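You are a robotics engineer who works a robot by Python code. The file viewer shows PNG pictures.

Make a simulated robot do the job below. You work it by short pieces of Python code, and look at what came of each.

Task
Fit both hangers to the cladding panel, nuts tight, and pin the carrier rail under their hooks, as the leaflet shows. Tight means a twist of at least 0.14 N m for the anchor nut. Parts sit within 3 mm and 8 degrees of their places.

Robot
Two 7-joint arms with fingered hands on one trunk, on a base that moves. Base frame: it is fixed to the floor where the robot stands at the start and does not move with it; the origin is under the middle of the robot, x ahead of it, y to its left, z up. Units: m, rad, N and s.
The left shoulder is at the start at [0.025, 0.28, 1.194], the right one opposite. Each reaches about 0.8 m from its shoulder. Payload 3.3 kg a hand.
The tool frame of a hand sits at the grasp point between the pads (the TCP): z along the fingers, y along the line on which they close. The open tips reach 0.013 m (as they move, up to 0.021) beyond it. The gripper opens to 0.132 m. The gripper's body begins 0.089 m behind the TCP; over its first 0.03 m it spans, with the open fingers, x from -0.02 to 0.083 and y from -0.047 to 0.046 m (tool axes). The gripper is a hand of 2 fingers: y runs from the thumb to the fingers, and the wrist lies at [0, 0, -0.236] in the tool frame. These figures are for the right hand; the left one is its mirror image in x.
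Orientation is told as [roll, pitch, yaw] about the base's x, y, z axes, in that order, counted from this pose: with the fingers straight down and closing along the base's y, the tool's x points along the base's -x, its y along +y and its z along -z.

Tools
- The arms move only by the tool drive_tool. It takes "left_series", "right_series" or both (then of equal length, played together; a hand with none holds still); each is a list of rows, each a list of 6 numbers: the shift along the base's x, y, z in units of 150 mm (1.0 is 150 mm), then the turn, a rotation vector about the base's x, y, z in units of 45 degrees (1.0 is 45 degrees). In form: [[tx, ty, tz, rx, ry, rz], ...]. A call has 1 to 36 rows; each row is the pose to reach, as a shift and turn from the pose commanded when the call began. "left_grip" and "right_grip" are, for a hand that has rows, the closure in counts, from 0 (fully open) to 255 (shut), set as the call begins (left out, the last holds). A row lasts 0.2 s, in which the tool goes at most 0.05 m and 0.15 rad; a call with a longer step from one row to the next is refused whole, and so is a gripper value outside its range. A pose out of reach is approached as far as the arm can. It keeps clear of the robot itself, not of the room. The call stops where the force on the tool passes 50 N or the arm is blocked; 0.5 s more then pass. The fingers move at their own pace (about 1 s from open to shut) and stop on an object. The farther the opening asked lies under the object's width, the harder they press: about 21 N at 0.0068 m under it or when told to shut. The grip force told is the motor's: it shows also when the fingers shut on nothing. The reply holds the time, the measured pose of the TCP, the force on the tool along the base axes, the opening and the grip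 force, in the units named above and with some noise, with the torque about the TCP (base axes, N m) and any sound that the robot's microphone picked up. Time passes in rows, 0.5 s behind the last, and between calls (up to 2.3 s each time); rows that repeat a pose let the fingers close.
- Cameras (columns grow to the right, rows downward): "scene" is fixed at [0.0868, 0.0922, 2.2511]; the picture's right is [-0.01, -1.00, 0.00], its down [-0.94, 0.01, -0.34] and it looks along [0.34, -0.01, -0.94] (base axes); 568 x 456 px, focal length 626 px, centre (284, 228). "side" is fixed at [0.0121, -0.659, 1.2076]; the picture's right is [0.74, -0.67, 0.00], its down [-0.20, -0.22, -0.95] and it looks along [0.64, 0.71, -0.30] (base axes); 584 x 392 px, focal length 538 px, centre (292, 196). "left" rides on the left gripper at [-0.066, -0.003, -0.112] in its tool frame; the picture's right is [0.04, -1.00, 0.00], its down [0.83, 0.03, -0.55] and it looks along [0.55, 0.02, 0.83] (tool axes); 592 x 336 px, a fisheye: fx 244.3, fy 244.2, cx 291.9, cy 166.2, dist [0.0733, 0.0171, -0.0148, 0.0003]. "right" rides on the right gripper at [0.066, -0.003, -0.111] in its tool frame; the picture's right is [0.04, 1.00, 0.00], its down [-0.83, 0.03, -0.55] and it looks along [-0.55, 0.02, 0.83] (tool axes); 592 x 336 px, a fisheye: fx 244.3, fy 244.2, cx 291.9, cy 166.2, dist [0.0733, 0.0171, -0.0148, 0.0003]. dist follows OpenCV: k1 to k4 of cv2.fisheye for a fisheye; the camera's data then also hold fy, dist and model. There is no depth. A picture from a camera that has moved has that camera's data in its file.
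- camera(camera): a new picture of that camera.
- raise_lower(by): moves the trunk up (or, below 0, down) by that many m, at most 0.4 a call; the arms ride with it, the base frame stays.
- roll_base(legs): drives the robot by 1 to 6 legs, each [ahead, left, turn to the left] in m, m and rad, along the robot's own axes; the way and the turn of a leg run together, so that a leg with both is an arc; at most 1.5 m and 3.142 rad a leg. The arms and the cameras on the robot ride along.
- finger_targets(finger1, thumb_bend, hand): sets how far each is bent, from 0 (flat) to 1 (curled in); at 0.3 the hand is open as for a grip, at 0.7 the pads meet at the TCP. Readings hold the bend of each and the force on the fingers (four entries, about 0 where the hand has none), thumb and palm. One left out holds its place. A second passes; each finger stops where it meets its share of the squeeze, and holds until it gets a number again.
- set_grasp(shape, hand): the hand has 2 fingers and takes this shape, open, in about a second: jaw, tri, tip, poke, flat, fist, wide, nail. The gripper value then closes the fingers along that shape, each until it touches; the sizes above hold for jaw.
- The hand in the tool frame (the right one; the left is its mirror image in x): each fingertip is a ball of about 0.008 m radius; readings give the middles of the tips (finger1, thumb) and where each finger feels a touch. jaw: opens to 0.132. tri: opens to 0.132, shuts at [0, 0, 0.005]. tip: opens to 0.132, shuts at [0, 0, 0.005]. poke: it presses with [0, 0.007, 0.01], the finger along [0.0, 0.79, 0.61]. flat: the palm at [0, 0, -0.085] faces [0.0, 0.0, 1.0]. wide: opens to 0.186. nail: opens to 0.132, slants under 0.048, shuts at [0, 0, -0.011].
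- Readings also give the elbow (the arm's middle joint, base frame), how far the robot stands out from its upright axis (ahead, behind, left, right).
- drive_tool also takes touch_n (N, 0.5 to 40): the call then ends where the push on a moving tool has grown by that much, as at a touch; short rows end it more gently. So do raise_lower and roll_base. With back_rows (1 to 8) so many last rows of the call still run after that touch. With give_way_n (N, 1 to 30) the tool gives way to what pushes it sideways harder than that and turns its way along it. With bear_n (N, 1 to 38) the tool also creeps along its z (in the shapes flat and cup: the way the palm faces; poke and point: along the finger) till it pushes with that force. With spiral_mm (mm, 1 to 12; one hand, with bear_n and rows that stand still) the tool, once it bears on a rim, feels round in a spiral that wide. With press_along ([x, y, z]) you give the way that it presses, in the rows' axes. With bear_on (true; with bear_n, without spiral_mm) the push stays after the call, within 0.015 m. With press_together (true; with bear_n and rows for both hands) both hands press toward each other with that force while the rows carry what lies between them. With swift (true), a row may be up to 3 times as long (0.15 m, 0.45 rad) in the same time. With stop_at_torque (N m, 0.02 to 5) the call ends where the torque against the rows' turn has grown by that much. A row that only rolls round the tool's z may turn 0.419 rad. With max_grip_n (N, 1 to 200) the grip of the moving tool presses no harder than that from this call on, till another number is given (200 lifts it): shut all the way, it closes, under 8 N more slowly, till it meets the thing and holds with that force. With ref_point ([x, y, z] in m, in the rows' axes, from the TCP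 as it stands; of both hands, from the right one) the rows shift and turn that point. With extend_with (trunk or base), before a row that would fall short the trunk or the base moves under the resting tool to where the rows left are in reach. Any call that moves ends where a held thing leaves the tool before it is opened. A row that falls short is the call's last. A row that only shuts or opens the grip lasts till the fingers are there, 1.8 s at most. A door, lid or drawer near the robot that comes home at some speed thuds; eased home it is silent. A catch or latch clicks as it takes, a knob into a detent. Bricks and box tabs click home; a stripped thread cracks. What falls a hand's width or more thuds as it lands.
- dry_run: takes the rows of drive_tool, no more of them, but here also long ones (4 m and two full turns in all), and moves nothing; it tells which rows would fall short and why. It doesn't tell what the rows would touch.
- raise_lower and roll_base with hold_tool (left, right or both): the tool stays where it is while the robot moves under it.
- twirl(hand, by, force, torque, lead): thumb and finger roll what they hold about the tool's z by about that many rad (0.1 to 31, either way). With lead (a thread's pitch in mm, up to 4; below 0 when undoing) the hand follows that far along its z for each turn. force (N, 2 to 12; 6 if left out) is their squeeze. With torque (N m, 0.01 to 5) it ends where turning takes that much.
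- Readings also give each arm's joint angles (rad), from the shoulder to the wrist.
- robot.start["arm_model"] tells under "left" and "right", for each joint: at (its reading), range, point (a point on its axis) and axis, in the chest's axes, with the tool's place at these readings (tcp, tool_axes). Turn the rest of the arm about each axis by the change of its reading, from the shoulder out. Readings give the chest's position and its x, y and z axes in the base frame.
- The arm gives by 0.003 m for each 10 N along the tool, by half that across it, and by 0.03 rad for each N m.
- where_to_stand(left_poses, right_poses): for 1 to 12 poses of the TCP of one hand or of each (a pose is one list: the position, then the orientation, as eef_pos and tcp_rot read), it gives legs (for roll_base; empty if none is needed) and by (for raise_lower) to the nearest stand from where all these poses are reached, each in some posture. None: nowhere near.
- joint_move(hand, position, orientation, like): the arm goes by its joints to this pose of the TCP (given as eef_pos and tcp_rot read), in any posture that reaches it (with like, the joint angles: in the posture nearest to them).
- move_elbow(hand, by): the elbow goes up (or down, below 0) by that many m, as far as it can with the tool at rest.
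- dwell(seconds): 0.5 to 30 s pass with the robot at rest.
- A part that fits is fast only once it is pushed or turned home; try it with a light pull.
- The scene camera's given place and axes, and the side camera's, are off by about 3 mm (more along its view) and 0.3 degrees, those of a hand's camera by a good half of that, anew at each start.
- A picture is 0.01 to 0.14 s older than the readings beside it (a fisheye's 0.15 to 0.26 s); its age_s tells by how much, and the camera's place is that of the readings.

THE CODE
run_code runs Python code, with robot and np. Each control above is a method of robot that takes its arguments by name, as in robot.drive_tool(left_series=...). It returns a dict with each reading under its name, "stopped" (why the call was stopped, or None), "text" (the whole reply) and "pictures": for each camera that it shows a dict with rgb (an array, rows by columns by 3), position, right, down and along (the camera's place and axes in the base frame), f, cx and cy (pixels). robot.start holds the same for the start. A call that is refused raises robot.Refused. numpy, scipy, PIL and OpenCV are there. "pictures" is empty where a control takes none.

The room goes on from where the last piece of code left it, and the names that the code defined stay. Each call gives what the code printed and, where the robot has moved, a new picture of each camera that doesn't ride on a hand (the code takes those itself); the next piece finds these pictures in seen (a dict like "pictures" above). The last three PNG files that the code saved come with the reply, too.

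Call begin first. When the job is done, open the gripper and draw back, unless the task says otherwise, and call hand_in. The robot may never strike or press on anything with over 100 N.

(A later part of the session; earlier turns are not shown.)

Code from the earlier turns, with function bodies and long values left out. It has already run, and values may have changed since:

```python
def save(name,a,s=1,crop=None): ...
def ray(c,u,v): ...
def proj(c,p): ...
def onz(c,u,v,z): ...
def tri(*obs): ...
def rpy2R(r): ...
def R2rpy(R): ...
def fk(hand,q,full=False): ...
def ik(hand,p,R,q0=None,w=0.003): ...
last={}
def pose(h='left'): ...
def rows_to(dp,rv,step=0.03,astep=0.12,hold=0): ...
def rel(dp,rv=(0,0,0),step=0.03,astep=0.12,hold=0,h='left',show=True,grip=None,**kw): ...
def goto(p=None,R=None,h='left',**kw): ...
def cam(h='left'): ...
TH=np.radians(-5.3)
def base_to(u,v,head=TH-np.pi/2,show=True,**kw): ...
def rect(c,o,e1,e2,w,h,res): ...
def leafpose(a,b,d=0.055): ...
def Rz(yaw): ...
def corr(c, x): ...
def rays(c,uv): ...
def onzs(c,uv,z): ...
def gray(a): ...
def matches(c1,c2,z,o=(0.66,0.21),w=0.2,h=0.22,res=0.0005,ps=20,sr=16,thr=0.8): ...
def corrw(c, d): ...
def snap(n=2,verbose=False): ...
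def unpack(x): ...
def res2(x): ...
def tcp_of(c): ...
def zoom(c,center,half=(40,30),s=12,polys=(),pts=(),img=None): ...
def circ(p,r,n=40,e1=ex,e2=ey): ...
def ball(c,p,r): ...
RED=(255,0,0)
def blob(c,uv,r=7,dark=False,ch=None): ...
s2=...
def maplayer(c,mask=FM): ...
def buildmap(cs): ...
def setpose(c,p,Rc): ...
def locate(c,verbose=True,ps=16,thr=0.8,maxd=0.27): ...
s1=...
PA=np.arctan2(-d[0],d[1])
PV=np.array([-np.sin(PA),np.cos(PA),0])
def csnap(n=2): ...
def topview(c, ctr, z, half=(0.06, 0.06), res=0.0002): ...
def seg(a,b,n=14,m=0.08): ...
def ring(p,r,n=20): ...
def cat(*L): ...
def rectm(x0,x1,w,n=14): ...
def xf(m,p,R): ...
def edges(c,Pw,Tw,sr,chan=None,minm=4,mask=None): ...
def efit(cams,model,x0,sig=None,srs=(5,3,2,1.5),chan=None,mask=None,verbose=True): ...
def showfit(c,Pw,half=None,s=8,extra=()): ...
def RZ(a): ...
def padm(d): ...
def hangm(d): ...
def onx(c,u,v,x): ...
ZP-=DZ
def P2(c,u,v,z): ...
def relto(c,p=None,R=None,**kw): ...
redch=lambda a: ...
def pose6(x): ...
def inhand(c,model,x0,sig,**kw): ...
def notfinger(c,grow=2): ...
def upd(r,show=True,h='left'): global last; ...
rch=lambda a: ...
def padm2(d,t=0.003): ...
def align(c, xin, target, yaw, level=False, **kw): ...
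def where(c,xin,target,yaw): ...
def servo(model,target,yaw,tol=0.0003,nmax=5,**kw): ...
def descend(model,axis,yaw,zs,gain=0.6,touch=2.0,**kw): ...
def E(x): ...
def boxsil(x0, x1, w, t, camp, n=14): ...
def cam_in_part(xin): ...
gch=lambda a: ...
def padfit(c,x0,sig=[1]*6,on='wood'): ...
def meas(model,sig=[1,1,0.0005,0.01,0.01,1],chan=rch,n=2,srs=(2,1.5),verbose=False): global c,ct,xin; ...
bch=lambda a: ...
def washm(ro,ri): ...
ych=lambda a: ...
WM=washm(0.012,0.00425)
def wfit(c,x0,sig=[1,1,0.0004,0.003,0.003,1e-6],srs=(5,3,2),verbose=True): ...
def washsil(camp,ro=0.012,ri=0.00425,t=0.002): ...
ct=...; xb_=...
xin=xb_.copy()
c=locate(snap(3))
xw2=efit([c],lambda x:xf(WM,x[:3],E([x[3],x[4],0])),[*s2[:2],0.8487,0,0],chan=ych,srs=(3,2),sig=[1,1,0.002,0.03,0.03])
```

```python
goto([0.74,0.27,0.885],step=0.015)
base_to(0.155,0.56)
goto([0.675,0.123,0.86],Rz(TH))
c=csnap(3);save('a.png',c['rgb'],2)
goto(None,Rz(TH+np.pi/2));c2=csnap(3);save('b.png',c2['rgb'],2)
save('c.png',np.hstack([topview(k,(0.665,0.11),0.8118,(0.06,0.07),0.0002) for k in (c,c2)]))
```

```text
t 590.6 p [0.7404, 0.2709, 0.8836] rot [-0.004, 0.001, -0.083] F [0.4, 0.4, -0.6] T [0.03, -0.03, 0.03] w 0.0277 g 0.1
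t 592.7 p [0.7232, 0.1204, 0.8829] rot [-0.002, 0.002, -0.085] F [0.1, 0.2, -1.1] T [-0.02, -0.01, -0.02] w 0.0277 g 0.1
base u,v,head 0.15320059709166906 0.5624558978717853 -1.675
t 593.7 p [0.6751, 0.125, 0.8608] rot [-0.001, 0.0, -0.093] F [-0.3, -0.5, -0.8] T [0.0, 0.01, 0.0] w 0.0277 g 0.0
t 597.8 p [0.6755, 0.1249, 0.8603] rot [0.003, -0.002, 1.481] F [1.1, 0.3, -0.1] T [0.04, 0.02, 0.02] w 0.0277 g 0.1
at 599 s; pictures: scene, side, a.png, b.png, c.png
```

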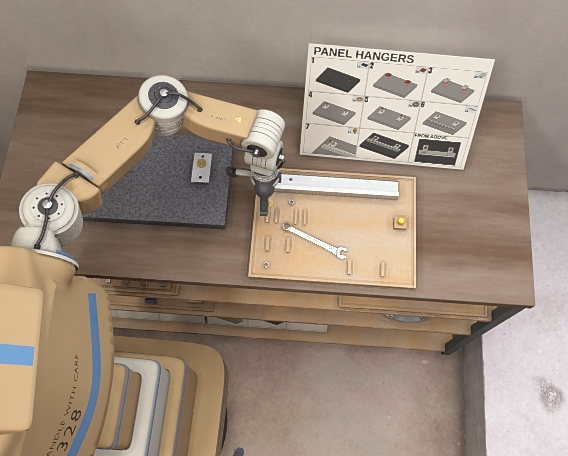

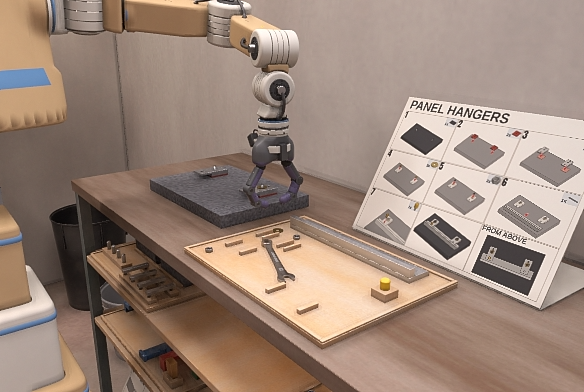

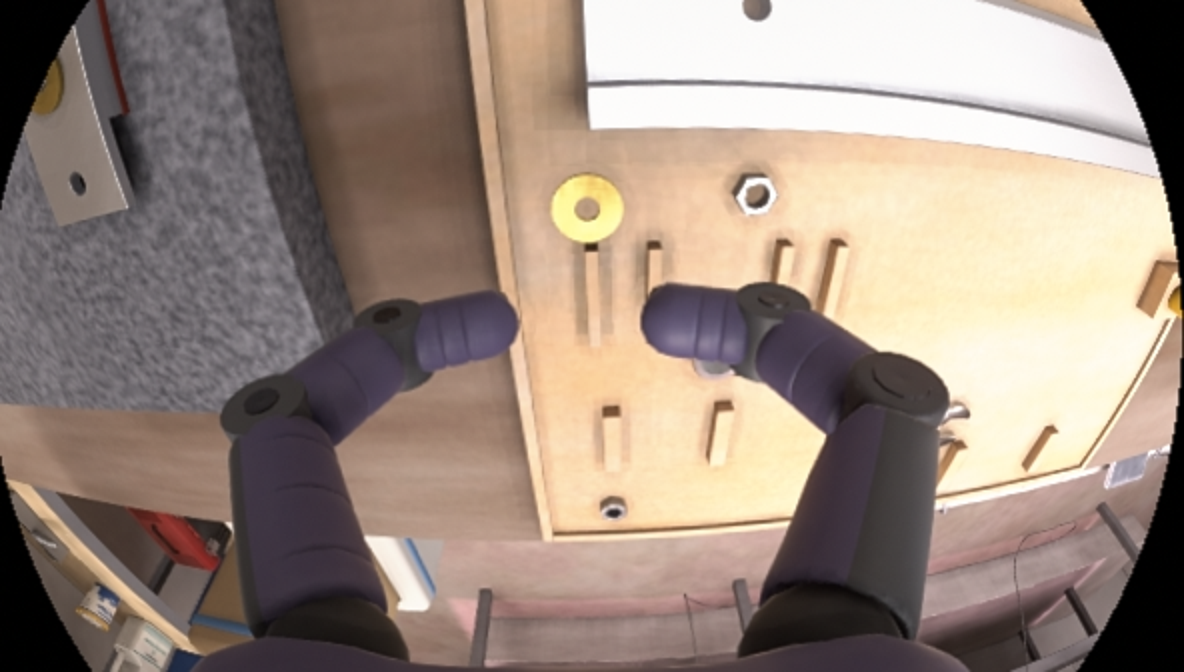

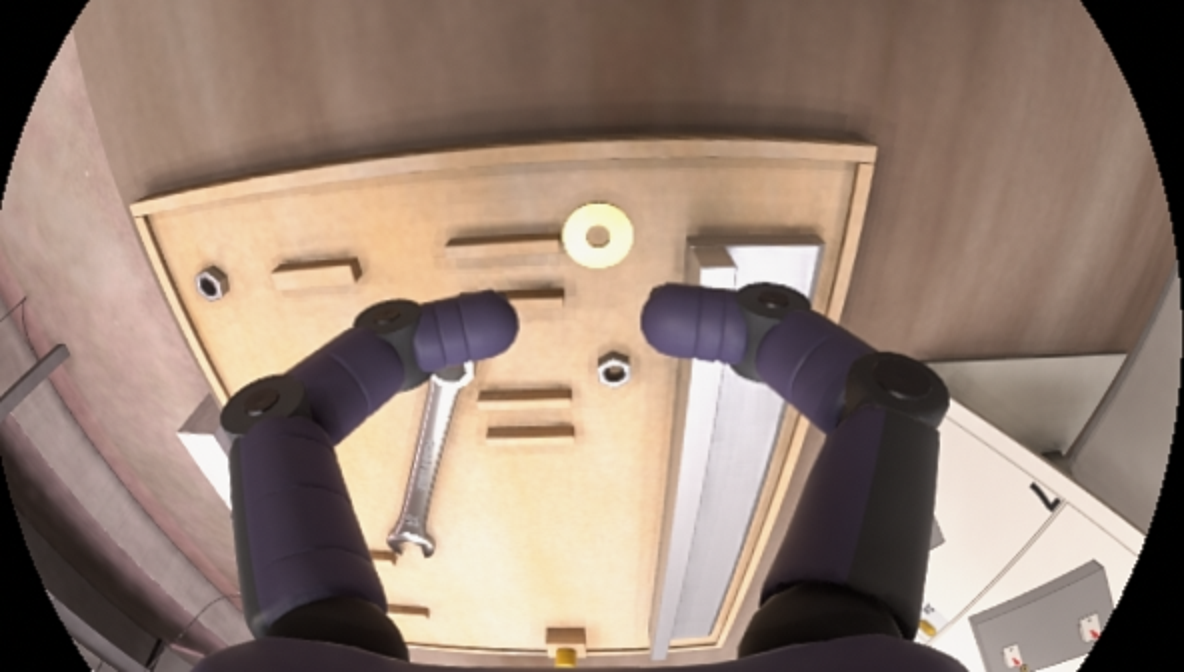

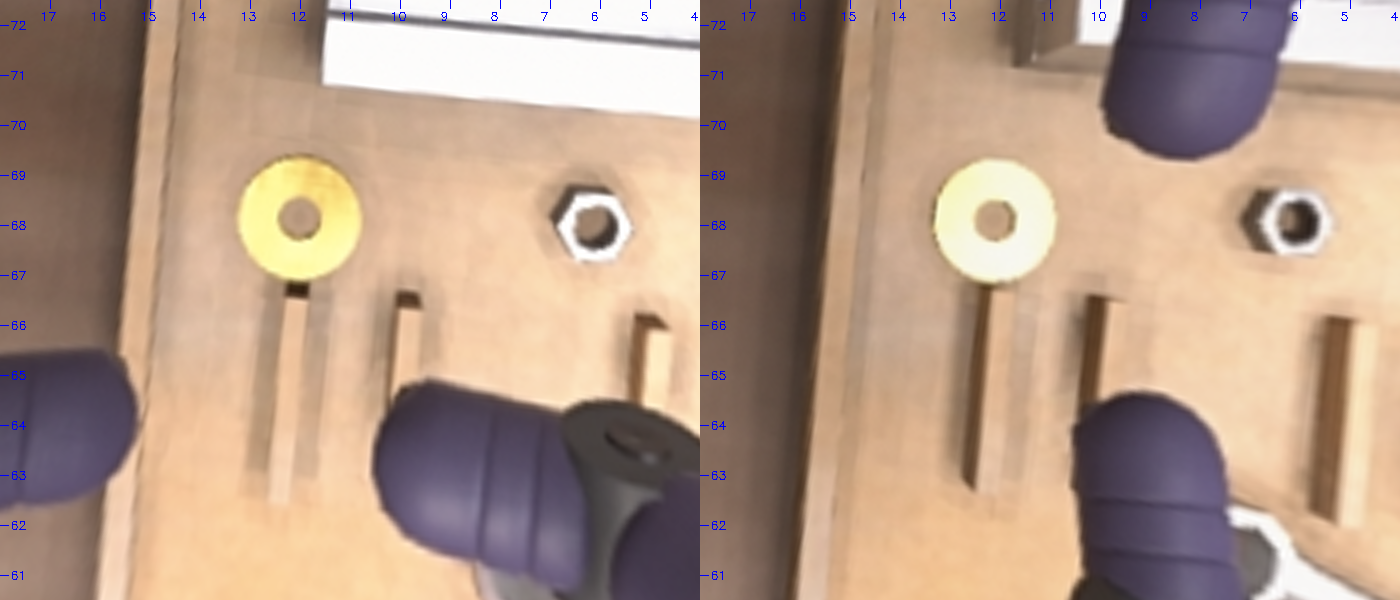

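```python
r=rel([0,0,0],grip=250,hold=4,show=False)
goto([0.6812,0.1203,0.83],Rz(TH));print(last['left_fingertips'])
c=csnap()
xw=efit([c],lambda x:xf(WM,x[:3],np.eye(3)),[0.6812,0.1203,0.8118],sig=[1,1,1e-5],chan=ych,srs=(5,3,2),mask=notfinger(c))
relto(c,xw[:3]+[0,0.0005,0.002],step=0.006)
r=rel([0,0,-0.010],step=0.0012,touch_n=2)
r=rel([0.002,-0.010,0],step=0.002,bear_n=2.5)
r=rel([0,0,0.012],step=0.004)
r=rel([0,0,0],grip=202,hold=4);print(last['left_fingertips'])
c=csnap();save('a.png',zoom(c,(290,150),(110,65),5))
```

```text
t 604.1 p [0.6811, 0.1196, 0.8287] rot [-0.007, 0.004, -0.094] F [0.4, 0.5, -0.4] T [0.01, 0.0, 0.02] w 0.004 g 0.1
[[0.0009, 0.0093, -0.0107], [0.0, -0.0098, -0.0121]]
fit n 54 / 56 med px 0.14 inl 0.91 [0.6821 0.1197 0.8118]
t 606.1 p [0.6803, 0.1203, 0.8148] rot [-0.006, 0.005, -0.093] F [-0.1, 0.2, 0.0] T [0.0, -0.01, -0.02] w 0.004 g 0.1
t 608.4 p [0.6804, 0.1213, 0.8083] rot [-0.006, 0.003, -0.092] F [0.2, 1.1, 2.0] T [-0.03, -0.01, 0.04] w 0.0027 g 0.0
    ["stopped in row 9 (left hand): the force on the tool changed by as much as was asked; the commanded pose now lies on the row's line, as far along as the tool got"]
t 610.0 p [0.6832, 0.1095, 0.8087] rot [-0.006, 0.003, -0.092] F [0.8, 0.2, 3.5] T [0.05, 0.02, -0.02] w 0.0033 g 0.2
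t 610.8 p [0.6813, 0.1123, 0.8201] rot [-0.006, 0.003, -0.092] F [-0.3, 0.6, 0.8] T [0.0, -0.03, -0.01] w 0.0031 g 0.0
t 612.6 p [0.6811, 0.1121, 0.8199] rot [-0.006, 0.003, -0.092] F [0.1, -0.3, -0.5] T [0.02, -0.01, -0.03] w 0.0269 g 0.0
[[-0.0006, 0.0206, -0.011], [0.0003, -0.0217, -0.011]]
at 614 s; pictures: scene, side, a.png
```

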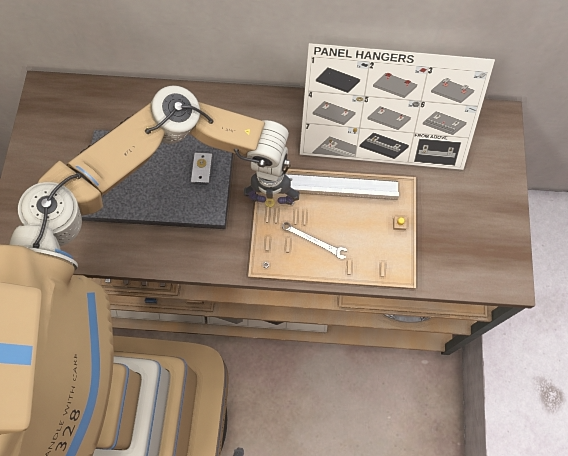

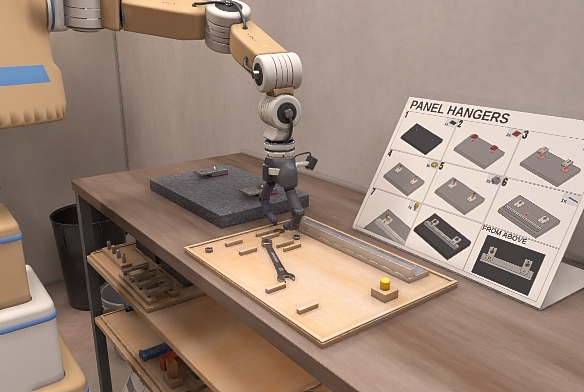

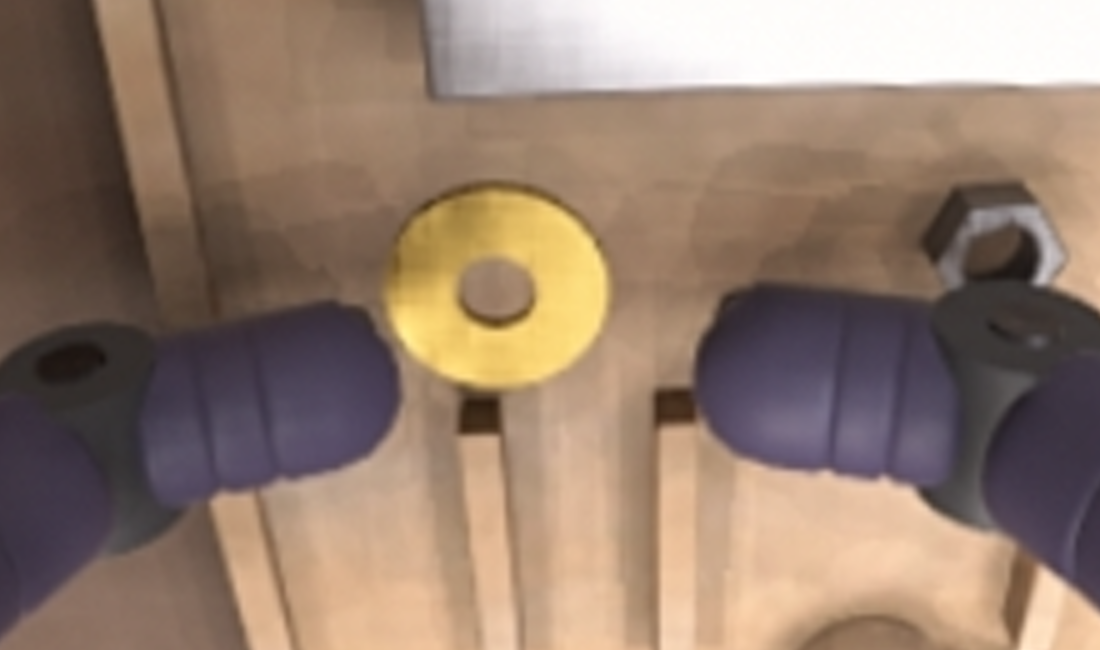

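```python
xw=efit([c],lambda x:xf(WM,x[:3],np.eye(3)),[*onz(c,180+497/5,85+288/5,0.8118)],sig=[1,1,1e-5],chan=ych,srs=(5,3,2),mask=notfinger(c))
print('rim',onz(c,180+197/5,85+200/5,0.8095),onz(c,180+207/5,85+290/5,0.8095))
p0,Rc=tcp_of(c)
relto(c,xw[:3]+[0,0,0.001]+Rc@[0,-0.001,0],Rz(TH),step=0.004)
for k in range(3):
    r=rel([0,0,-0.010],step=0.0012,touch_n=2.5)
    c=csnap();xin,ct=wfit(c,[0,0.001,-0.005,0,0,0],[1,1,0.001,0.003,0.003,1e-6])
    if abs(xin[0])<0.001 and abs(xin[1]-0.001)<0.0015: break
    rel(Rc@[xin[0]*0.8,(xin[1]-0.001)*0.8,-0.003],show=False)
r=rel([0,0,0],hold=6,bear_n=3);print(r['left_fingertips'],r['left_finger forces'])
c=csnap();xin,ct=wfit(c,xin,[1,1,0.001,0.003,0.003,1e-6]);save('a.png',zoom(c,(290,150),(110,65),5))
```

```text
fit n 56 / 56 med px 0.07 inl 0.98 [0.6812 0.1164 0.8118]
rim [0.6955 0.1466 0.8095] [0.6847 0.1485 0.8095]
t 614.3 p [0.6819, 0.1163, 0.8137] rot [0.003, -0.003, -0.092] F [-0.3, -0.4, 0.7] T [0.02, 0.02, -0.04] w 0.0269 g 0.2
t 616.5 p [0.6822, 0.1146, 0.8066] rot [0.002, -0.003, -0.092] F [-0.5, 0.3, 0.2] T [-0.02, 0.05, 0.03] w 0.0269 g 0.1
    ["stopped in row 8 (left hand): the force on the tool changed by as much as was asked; the commanded pose now lies on the row's line, as far along as the tool got"]
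fit n 56 / 56 med px 0.07 inl 1.0 [ 0.0001  0.0013 -0.0047 -0.0002  0.0005 -0.    ]
t 619.0 p [0.6833, 0.1147, 0.8066] rot [0.003, -0.003, -0.092] F [0.3, 0.3, 2.8] T [0.06, -0.03, -0.04] w 0.0276 g 0.0
[[-0.0006, 0.0206, -0.011], [0.0006, -0.0222, -0.0125]] [1.8, 0.1, 0.1, 0.0, 1.0, 0.0]
fit n 56 / 56 med px 0.07 inl 0.96 [ 0.0009  0.0014 -0.0058 -0.0005  0.0013 -0.    ]
at 620 s; pictures: scene, side, a.png
```

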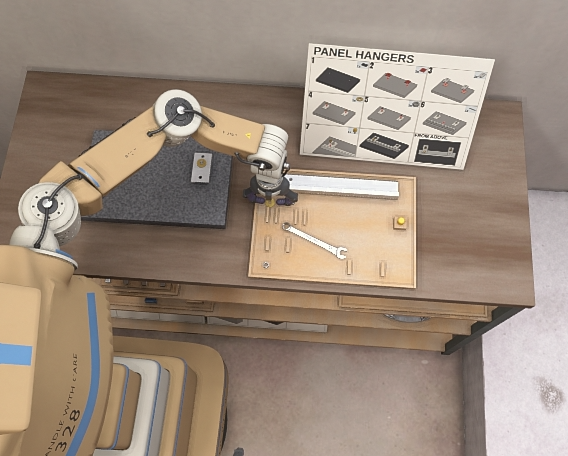

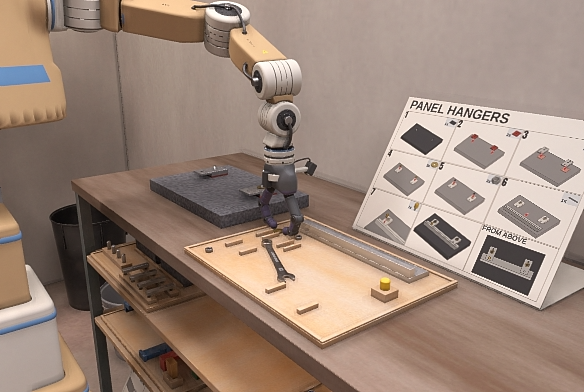

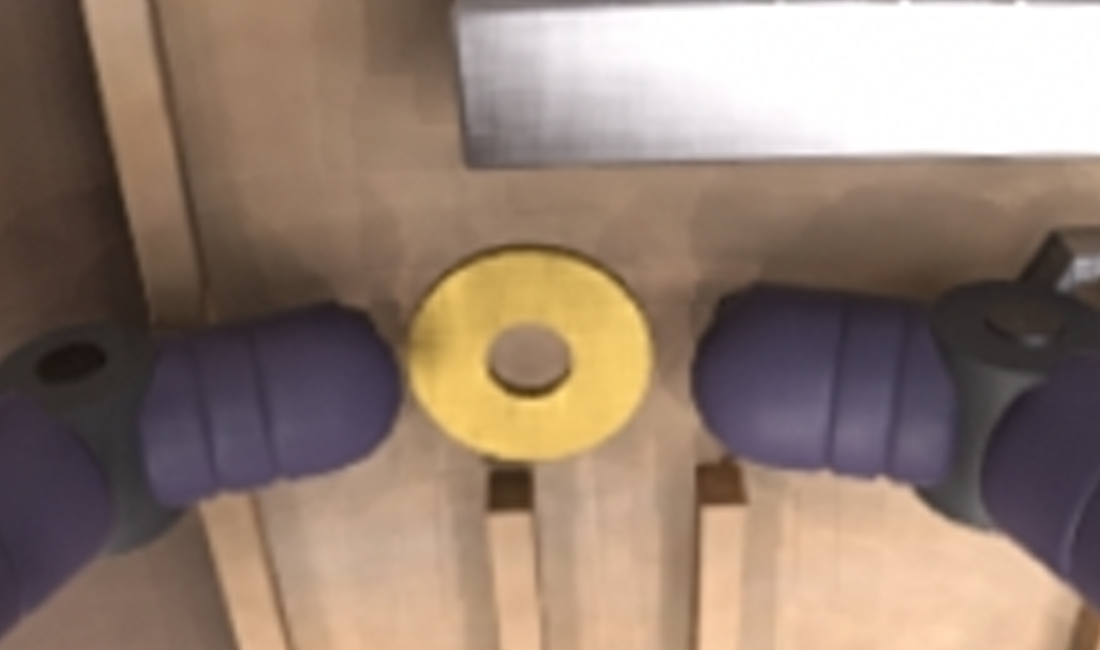

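```python
r=rel([0,0,0],hold=8,grip=255,max_grip_n=5,bear_n=3);print(r['left_fingertips'],r['left_finger forces'])
r=rel([0,0,0.004],step=0.002);print(r['left_fingertips'],r['left_finger forces'])
r=rel([0,0,0.011],step=0.002);print(r['left_fingertips'],r['left_finger forces'])
r=rel(np.r_[np.array([0.60,0.11])-pose()[0][:2],0],step=0.004);print(r['left_finger forces'])
r=rel(np.r_[np.array([0.566,0.0745])-pose()[0][:2],0.8185-pose()[0][2]],step=0.004);print(r['left_finger forces'])
c=csnap();save('a.png',zoom(c,(290,150),(90,55),6));xin,ct=wfit(c,[0,-0.001,-0.0053,0,0,0],[1,1,0.0005,0.03,0.03,1e-6]);print(tcp_of(c)[0])
```

```text
t 622.0 p [0.6834, 0.1146, 0.8063] rot [0.003, -0.003, -0.092] F [0.3, 1.6, 2.6] T [-0.03, 0.01, 0.02] w 0.0187 g 5.1
[[-0.0005, 0.0161, -0.0112], [0.0004, -0.0182, -0.0113]] [5.5, 0.0, 0.1, 0.0, 4.9, 0.0]
t 622.8 p [0.6828, 0.1149, 0.8081] rot [0.002, -0.003, -0.092] F [-0.1, -0.6, 0.1] T [0.01, 0.01, -0.03] w 0.0181 g 4.6
[[-0.0005, 0.0161, -0.0112], [0.0004, -0.0182, -0.0113]] [3.7, 0.0, 0.1, 0.1, 3.7, 0.0]
t 624.3 p [0.682, 0.1155, 0.8194] rot [0.002, -0.003, -0.092] F [-0.7, 0.7, 0.0] T [0.02, 0.0, -0.02] w 0.0181 g 4.9
[[-0.0005, 0.0161, -0.0112], [0.0004, -0.0182, -0.0113]] [3.8, 0.0, 0.1, 0.0, 3.6, 0.1]
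t 628.9 p [0.5995, 0.109, 0.8187] rot [0.003, -0.003, -0.092] F [0.6, -0.1, 0.3] T [0.0, 0.02, -0.01] w 0.0181 g 5.2
[3.7, 0.0, 0.1, 0.1, 3.6, 0.1]
t 632.0 p [0.5694, 0.0744, 0.8188] rot [0.003, -0.003, -0.092] F [-0.2, 0.6, -0.6] T [-0.02, 0.0, -0.04] w 0.0174 g 4.6
[3.5, 0.0, 0.0, 0.1, 3.5, 0.0]
fit n 45 / 56 med px 0.32 inl 0.73 [ 0.0012 -0.0003 -0.0052  0.0184  0.0457 -0.    ]
[0.5689 0.0742 0.819 ]
at 633 s; pictures: scene, side, a.png
```

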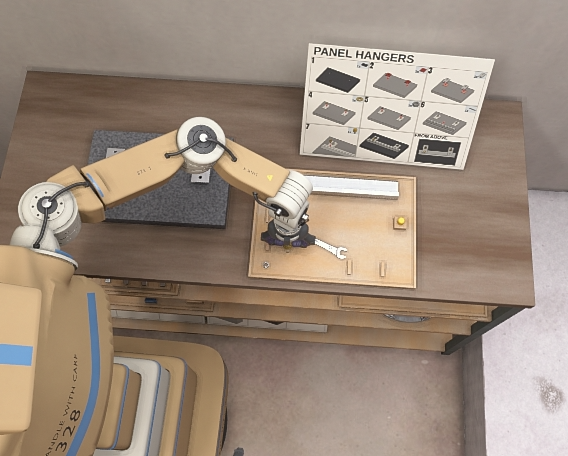

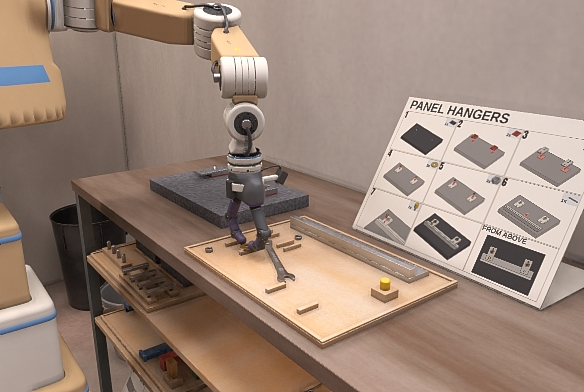

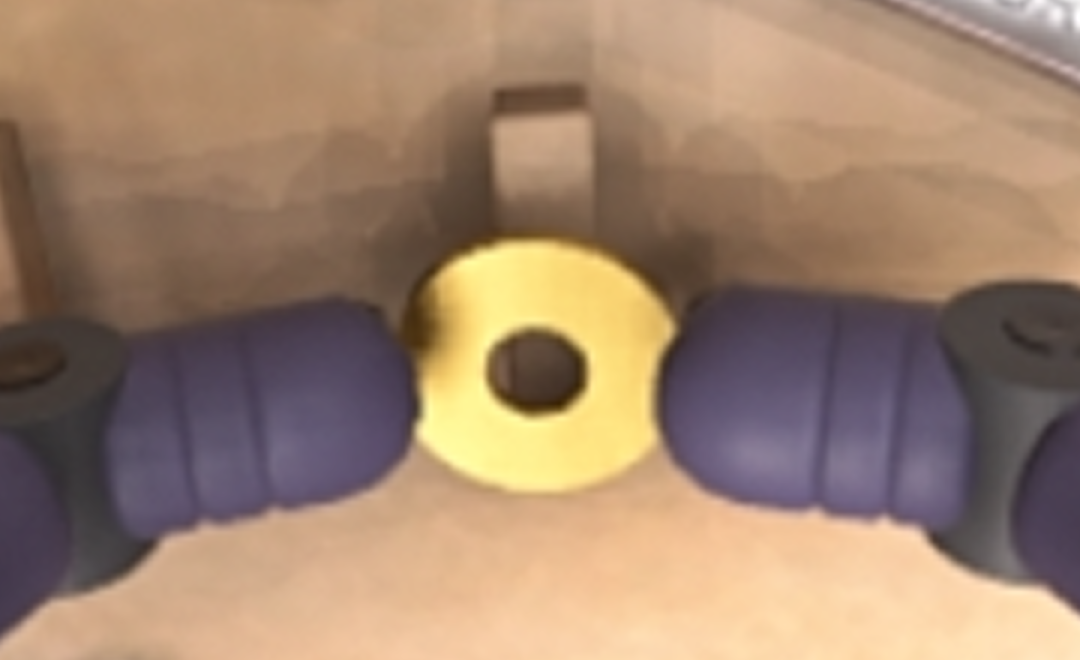

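```python
p0,Rc=tcp_of(c)
STRICT=False
r=rel(Rc@[0,-0.0012,0]+[0,0,-0.002],step=0.002)
r=rel([0,0,-0.004],step=0.0007,touch_n=1.2)
STRICT=True
r=rel([0,0,0],grip=198,hold=4)
c=csnap();xin,ct=wfit(c,[0.001,0,-0.0055,0,0,0],[1,1,0.002,0.005,0.005,1e-6]);print(tcp_of(c)[0])
r=rel(Rc@[xin[0]*0.7,(xin[1]+0.001)*0.6,xin[2]+0.0092],step=0.0015,touch_n=2)
c=csnap();xin,ct=wfit(c,[0,-0.001,-0.009,0,0,0],[1,1,0.002,0.005,0.005,1e-6])
save('b.png',showfit(ct,xf(WM,*pose6(xin))[0],(90,55),5))
```

```text
t 633.6 p [0.5681, 0.0727, 0.8177] rot [0.003, -0.003, -0.092] F [-0.3, -0.5, -0.2] T [0.0, 0.01, -0.01] w 0.0174 g 5.2
t 635.4 p [0.567, 0.0735, 0.8142] rot [0.003, -0.003, -0.092] F [0.4, -0.4, -0.4] T [0.01, 0.02, 0.01] w 0.0179 g 4.6
    ["stopped in row 6 (left hand): the force on the tool changed by as much as was asked; the commanded pose now lies on the row's line, as far along as the tool got"]
t 637.4 p [0.5669, 0.0735, 0.8142] rot [0.003, -0.003, -0.092] F [0.0, -0.2, -0.2] T [0.0, 0.01, -0.02] w 0.0272 g 0.1
fit n 56 / 56 med px 0.11 inl 1.0 [ 0.0005 -0.0007 -0.0064 -0.0014  0.0006 -0.    ]
[0.568  0.0741 0.8139]
t 639.2 p [0.5671, 0.0742, 0.8124] rot [0.003, -0.003, -0.092] F [0.3, 0.2, 0.2] T [-0.02, 0.0, -0.02] w 0.0272 g 0.0
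fit n 56 / 56 med px 0.11 inl 1.0 [ 0.0002 -0.0012 -0.0087 -0.0012  0.001  -0.    ]
at 640 s; pictures: scene, side, b.png
```

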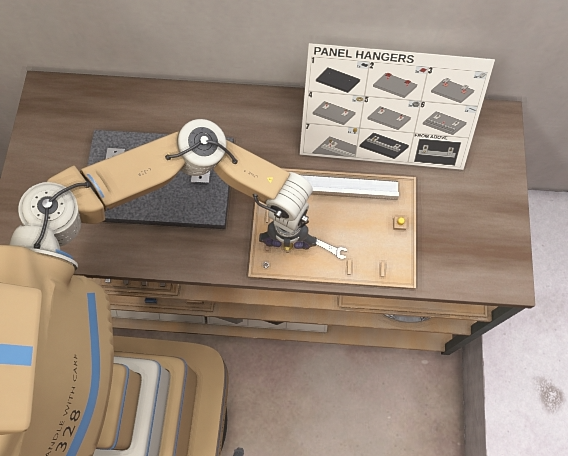

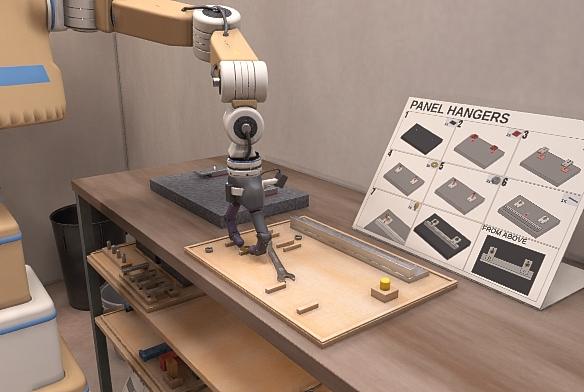

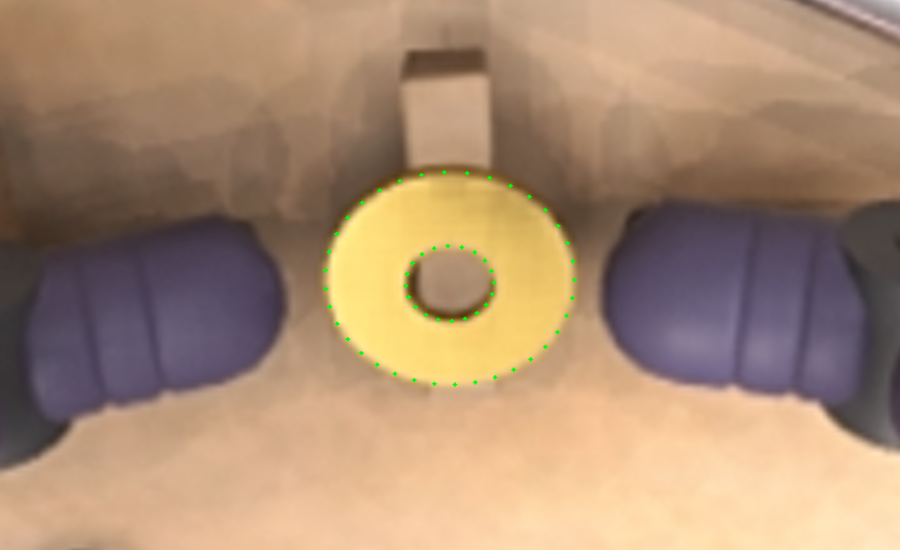

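```python
STRICT=False
r=rel([0,0,0],hold=8,grip=255,max_grip_n=5);print(r['left_fingertips'],r['left_finger forces'])
for k in range(4):
    r=rel([0,0,0.002],step=0.001,show=False);print(r['left_eef_pos'],r['left_width'],r['left_finger forces'])
for k in range(3):
    for s_ in (1,-1):
        if r['stopped']: break
        r=rel(Rc@[0.008*s_,0,0],[0,0,0.12*s_],step=0.008,show=False)
        print(r['clock'],r['left_width'],r['left_finger forces'],r['left_fingertips'])
STRICT=True
c=csnap();xin,ct=wfit(c,[0,-0.001,-0.0056,0,0,0],[1,1,0.0005,0.1,0.1,1e-6]);save('b.png',showfit(ct,xf(WM,*pose6(xin))[0],(60,40),8))
```

```text
t 642.3 p [0.5671, 0.0743, 0.8117] rot [0.002, -0.003, -0.092] F [-0.7, -0.1, 2.9] T [-0.02, 0.01, -0.01] w 0.0179 g 4.5
[[-0.0002, 0.0153, -0.011], [0.0004, -0.0182, -0.0122]] [4.8, 0.1, 0.0, 0.0, 4.7, 0.0]
[0.5673, 0.0715, 0.8144] 0.0171 [5.1, 0.0, 0.0, 0.0, 5.4, 0.1]
[0.5663, 0.0732, 0.8153] 0.0166 [6.2, 0.0, 0.0, 0.0, 5.4, 0.0]
[0.566, 0.0747, 0.8165] 0.0166 [6.0, 0.1, 0.1, 0.0, 5.3, 0.1]
[0.5654, 0.0732, 0.8194] 0.0166 [6.1, 0.1, 0.0, 0.1, 5.3, 0.0]
645.9 0.0166 [6.1, 0.1, 0.1, 0.1, 5.3, 0.0] [[-0.0002, 0.0153, -0.011], [0.0004, -0.0182, -0.0122]]
646.4 0.0166 [6.0, 0.0, 0.0, 0.0, 5.3, 0.1] [[-0.0002, 0.0153, -0.011], [0.0004, -0.0182, -0.0122]]
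646.9 0.0166 [6.0, 0.0, 0.0, 0.1, 5.4, 0.0] [[-0.0002, 0.0153, -0.011], [0.0004, -0.0182, -0.0122]]
647.5 0.0166 [6.1, 0.1, 0.1, 0.1, 5.3, 0.1] [[-0.0002, 0.0153, -0.011], [0.0004, -0.0182, -0.0122]]
648.0 0.0166 [6.0, 0.0, 0.0, 0.0, 5.3, 0.1] [[-0.0002, 0.0153, -0.011], [0.0004, -0.0182, -0.0122]]
648.6 0.0166 [6.0, 0.0, 0.1, 0.1, 5.2, 0.0] [[-0.0002, 0.0153, -0.011], [0.0004, -0.0182, -0.0122]]
fit n 45 / 56 med px 0.23 inl 0.82 [ 0.002  -0.0015 -0.0053 -0.0223  0.078   0.    ]
at 650 s; pictures: scene, side, b.png
```

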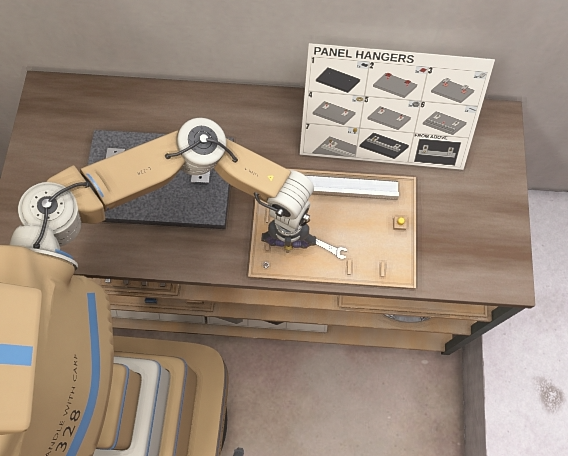

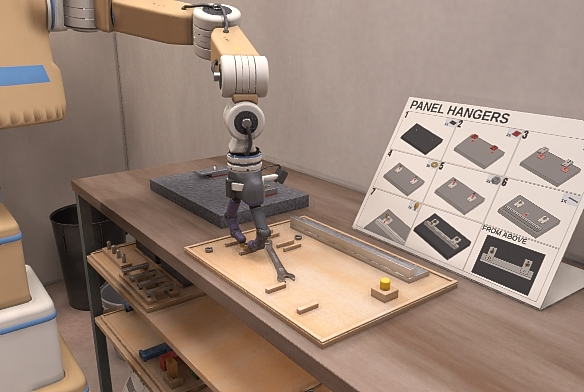

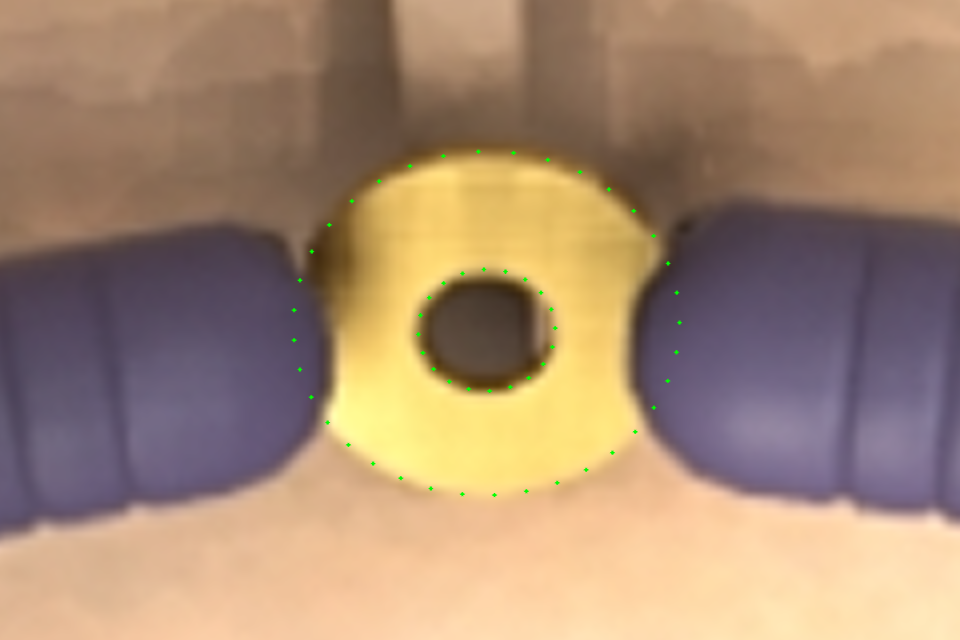

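```python
goto([0.58,0.075,0.86],Rz(PA),step=0.008)
goto([0.68,0.10,0.868],step=0.008);print(last['left_finger forces'])
goto([0.72,0.20,0.868],step=0.008);print(last['left_finger forces'])
base_to(0.155,0.89);print(last['left_finger forces'])
goto(s1-PV*0.045+[0,0,0.012],Rz(PA),step=0.008);print(last['left_finger forces'],last['left_joint angles'])
c=locate(snap(4))
for ch,mod in [(gch,WM),(rch,WM),(None,WM)]:
    xb_,ct=inhand(c,mod,[0.0012,-0.0015,-0.0056,0,0,0],[1,1,0.002,0.05,0.05,1e-6],chan=ch,mask=notfinger(c,3),srs=(3,2,1.5,1.2))
save('b.png',showfit(ct,xf(WM,*pose6(xb_))[0],(40,35),10))
```

```text
t 651.3 p [0.5816, 0.075, 0.8597] rot [-0.001, -0.003, -0.081] F [0.2, -0.4, 0.8] T [0.01, 0.05, -0.01] w 0.0158 g 3.0
t 654.4 p [0.6811, 0.1011, 0.8674] rot [-0.001, -0.001, -0.081] F [0.6, -0.4, -0.5] T [0.02, 0.01, 0.0] w 0.0158 g 3.3
[5.1, 0.0, 0.0, 0.0, 5.6, 0.0]
t 657.4 p [0.7194, 0.2018, 0.8694] rot [-0.003, -0.003, -0.081] F [-0.9, -1.3, -0.6] T [0.01, -0.01, 0.03] w 0.0158 g 2.5
[5.4, 0.0, 0.1, 0.0, 5.9, 0.0]
t 660.2 p [0.7496, 0.5209, 0.8686] rot [-0.001, -0.005, -0.086] F [0.9, -0.5, -0.4] T [-0.01, 0.0, -0.01] w 0.0158 g 2.9
base u,v,head 0.15477327910334093 0.883272756330455 -1.683
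[5.3, 0.1, 0.0, 0.0, 5.9, 0.1]
t 662.6 p [0.7897, 0.459, 0.8661] rot [0.004, 0.002, -0.078] F [0.2, -0.1, -0.1] T [-0.01, -0.04, -0.02] w 0.0163 g 2.6
[5.5, 0.0, 0.0, 0.1, 5.7, 0.0] [1.593, 1.199, -1.932, 1.164, -1.244, 0.14, -1.552]
loc n 779 med 0.038 tcp [0.7893 0.459  0.8665] [ 0.0019 -0.0009 -0.0784] read-loc [ 0.3527 -0.0927 -0.3995]
fit n 45 / 56 med px 0.19 inl 0.93 [ 0.0019 -0.0015 -0.0056 -0.0366  0.055   0.    ]
fit n 45 / 56 med px 0.24 inl 0.93 [ 0.0019 -0.0015 -0.0057 -0.0364  0.0573  0.    ]
fit n 44 / 56 med px 0.17 inl 0.98 [ 0.0018 -0.0015 -0.0059 -0.0351  0.0475  0.    ]
at 664 s; pictures: scene, side, b.png
```

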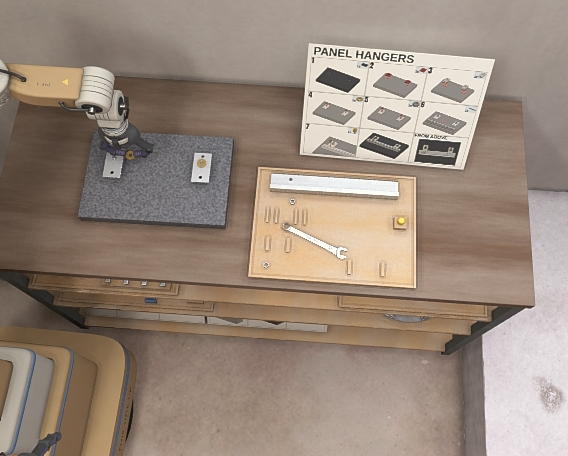

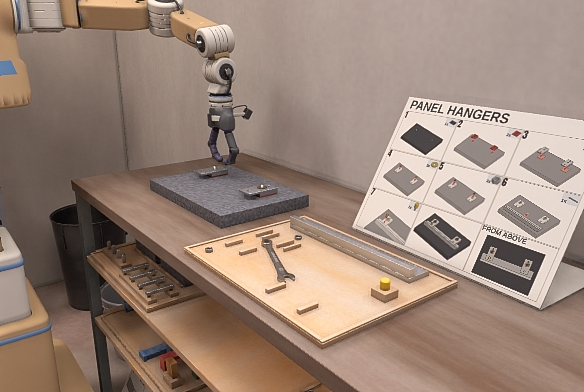

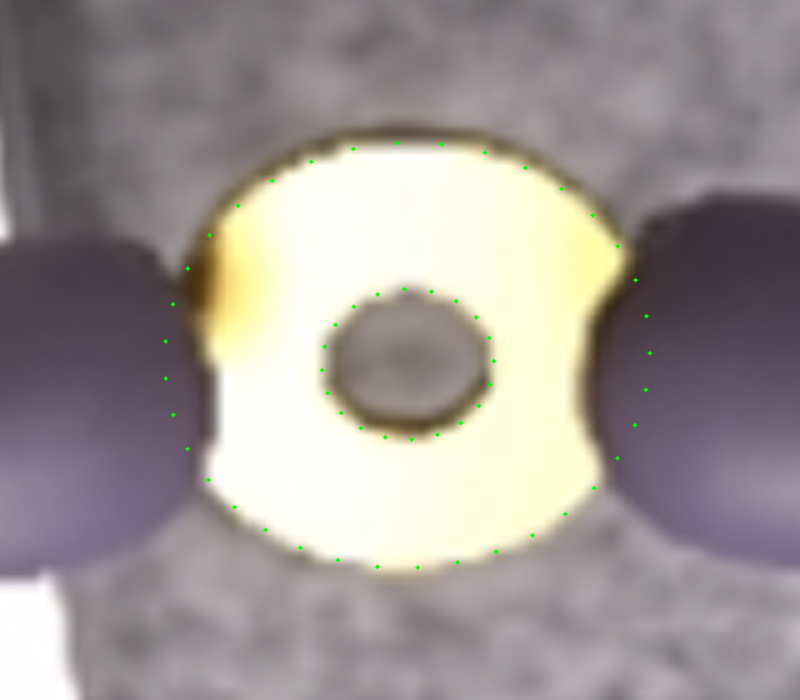

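```python
xin=np.array([0.0019,-0.0015,-0.0056,0,0,0])
servo(None,s1+[0,0,0.008],PA+np.pi,tol=0.001,nmax=2)
ok=servo(None,s1+[0,0,0.004],PA+np.pi,tol=0.00045,nmax=7)
save('a.png',showfit(ct,xf(WM,*pose6(xin))[0],(40,35),9,extra=[(proj(c,circ(s1,0.0031)),RED)]))
if ok:
    descend(None,s1,PA+np.pi,[0.856,0.853],touch=2.0,gain=0.4)
    save('b.png',showfit(ct,xf(WM,*pose6(xin))[0],(40,35),9,extra=[(proj(c,circ(s1,0.0031)),RED)]))
print(last['left_finger forces'])
```

```text
part now [0.7873 0.4576 0.8721] err mm [ -6.0023 -46.6126   8.901 ] rpy [-0.0019  0.0009  0.0012]
part now [0.7943 0.5041 0.8639] err mm [ 0.9432 -0.1475  0.66  ] rpy [-0.0021  0.0008  0.0011]
part now [0.7943 0.5041 0.8639] err mm [ 0.9432 -0.1475  4.66  ] rpy [-0.0021  0.0008  0.0011]
part now [0.7936 0.5037 0.8586] err mm [ 0.2922 -0.5949 -0.625 ] rpy [-0.002   0.0007  0.0011]
part now [0.7926 0.5034 0.8597] err mm [-0.7134 -0.841   0.4574] rpy [-0.0021  0.0008  0.0011]
part now [0.7926 0.5052 0.8587] err mm [-0.6904  0.9053 -0.4652] rpy [-0.0021  0.0007  0.0011]
part now [0.7936 0.5049 0.8598] err mm [0.306  0.6598 0.6126] rpy [-0.0021  0.0007  0.0011]
part now [0.7926 0.5043 0.859 ] err mm [-0.7081  0.0744 -0.2172] rpy [-0.002   0.0007  0.0011]
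part now [0.7936 0.5051 0.8591] err mm [ 0.3067  0.8174 -0.142 ] rpy [-0.0021  0.0008  0.0011]
part now [0.7936 0.5046 0.8592] err mm [0.2874 0.3072 0.0145] rpy [-0.002   0.0008  0.0011]
[5.7, 0.0, 0.0, 0.0, 5.9, 0.0]
at 680 s; pictures: scene, side, a.png
```

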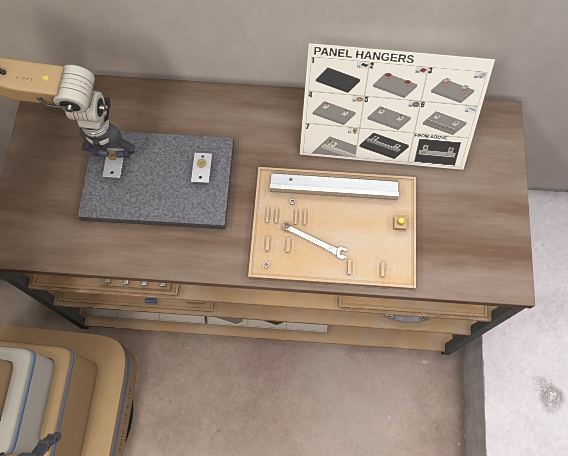

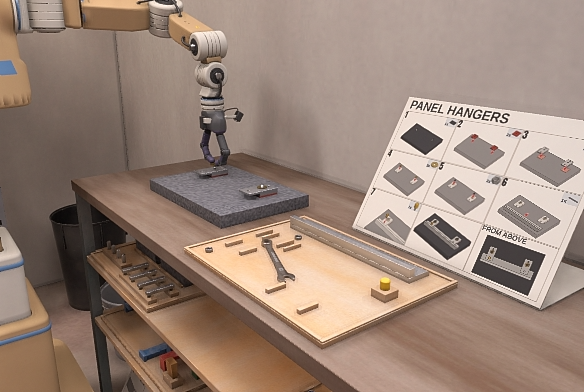

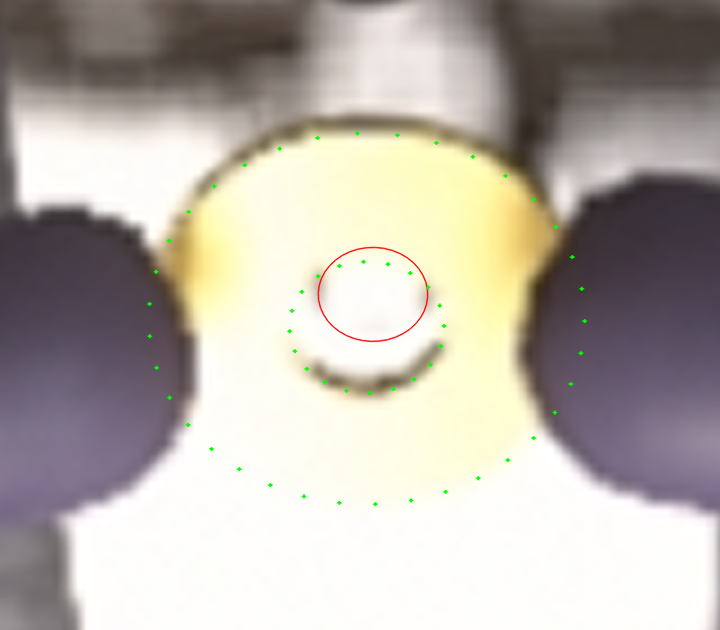

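```python
descend(None,s1,PA+np.pi,[0.856,0.853],touch=2.0,gain=0.3)
save('b.png',showfit(ct,xf(WM,*pose6(xin))[0],(40,35),9,extra=[(proj(c,circ(s1,0.0031)),RED)]))
print(last['left_finger forces'])
```

```text
part now [0.7936 0.5046 0.8592] err mm [0.2874 0.3072 3.2084] rpy [-0.002   0.0008  0.0011]
part now [0.7936 0.5033 0.8567] err mm [ 0.2803 -0.9933  3.6514] rpy [-0.0021  0.0007  0.0011]
t 682.7 p [0.7953, 0.5059, 0.8497] rot [0.002, 0.0, -0.078] F [-0.7, 0.0, -0.3] T [0.01, -0.02, -0.02] w 0.016 g 3.2
    ["stopped in row 3 (left hand): the force on the tool changed by as much as was asked; the commanded pose now lies on the row's line, as far along as the tool got"]
part now [0.7939 0.504  0.8547] err mm [ 0.5613 -0.2739  1.6621] rpy [-0.0021  0.0008  0.001 ]
[-0.4, 0.3, -0.3] 0.016
[6.0, 0.0, 0.0, 0.0, 6.1, 0.0]
at 684 s; pictures: scene, side, b.png
```

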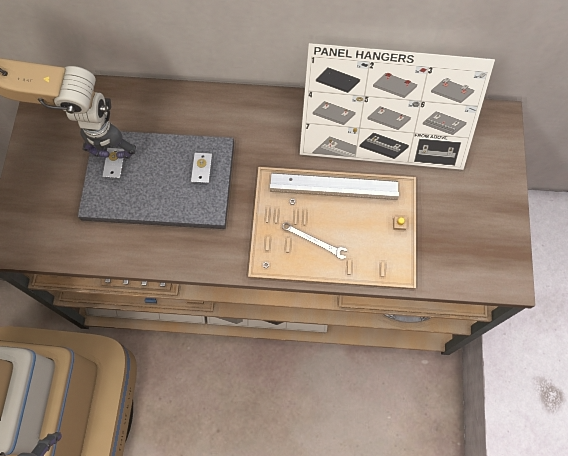

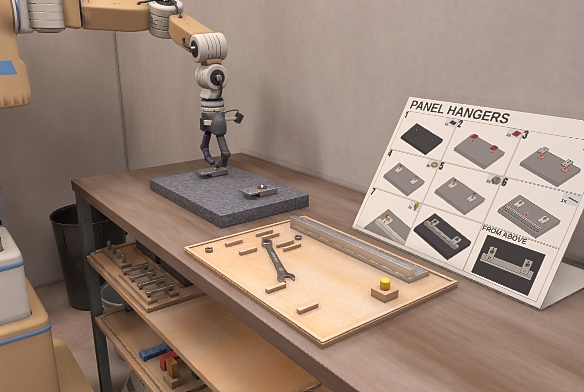

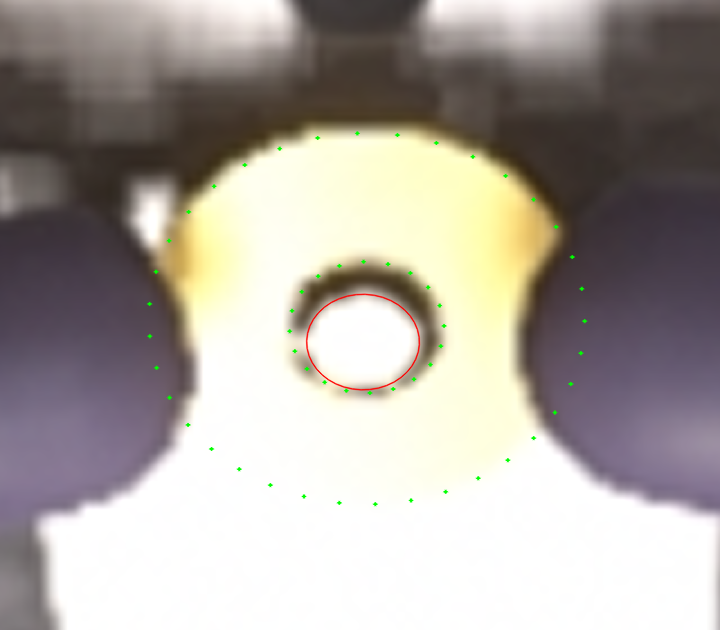

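```python
descend(None,s1,PA+np.pi,[0.851,0.847],touch=2.0,gain=0.6)
save('b.png',showfit(ct,xf(WM,*pose6(xin))[0],(40,35),9,extra=[(proj(c,circ(s1,0.0031)),RED)]))
print(last['left_finger forces'])
```

```text
part now [0.7939 0.504  0.8547] err mm [ 0.5613 -0.2739  3.6621] rpy [-0.0021  0.0008  0.001 ]
part now [0.7936 0.5035 0.8512] err mm [ 0.2324 -0.7073  4.229 ] rpy [-0.0021  0.0008  0.001 ]
part now [0.794  0.5043 0.8484] err mm [0.6955 0.0918 1.3576] rpy [-0.0028  0.0012  0.0011]
[-1.7, 0.2, 0.6] 0.0156
[9.4, 0.0, 0.2, 0.0, 7.5, 0.0]
at 689 s; pictures: scene, side, b.png
```

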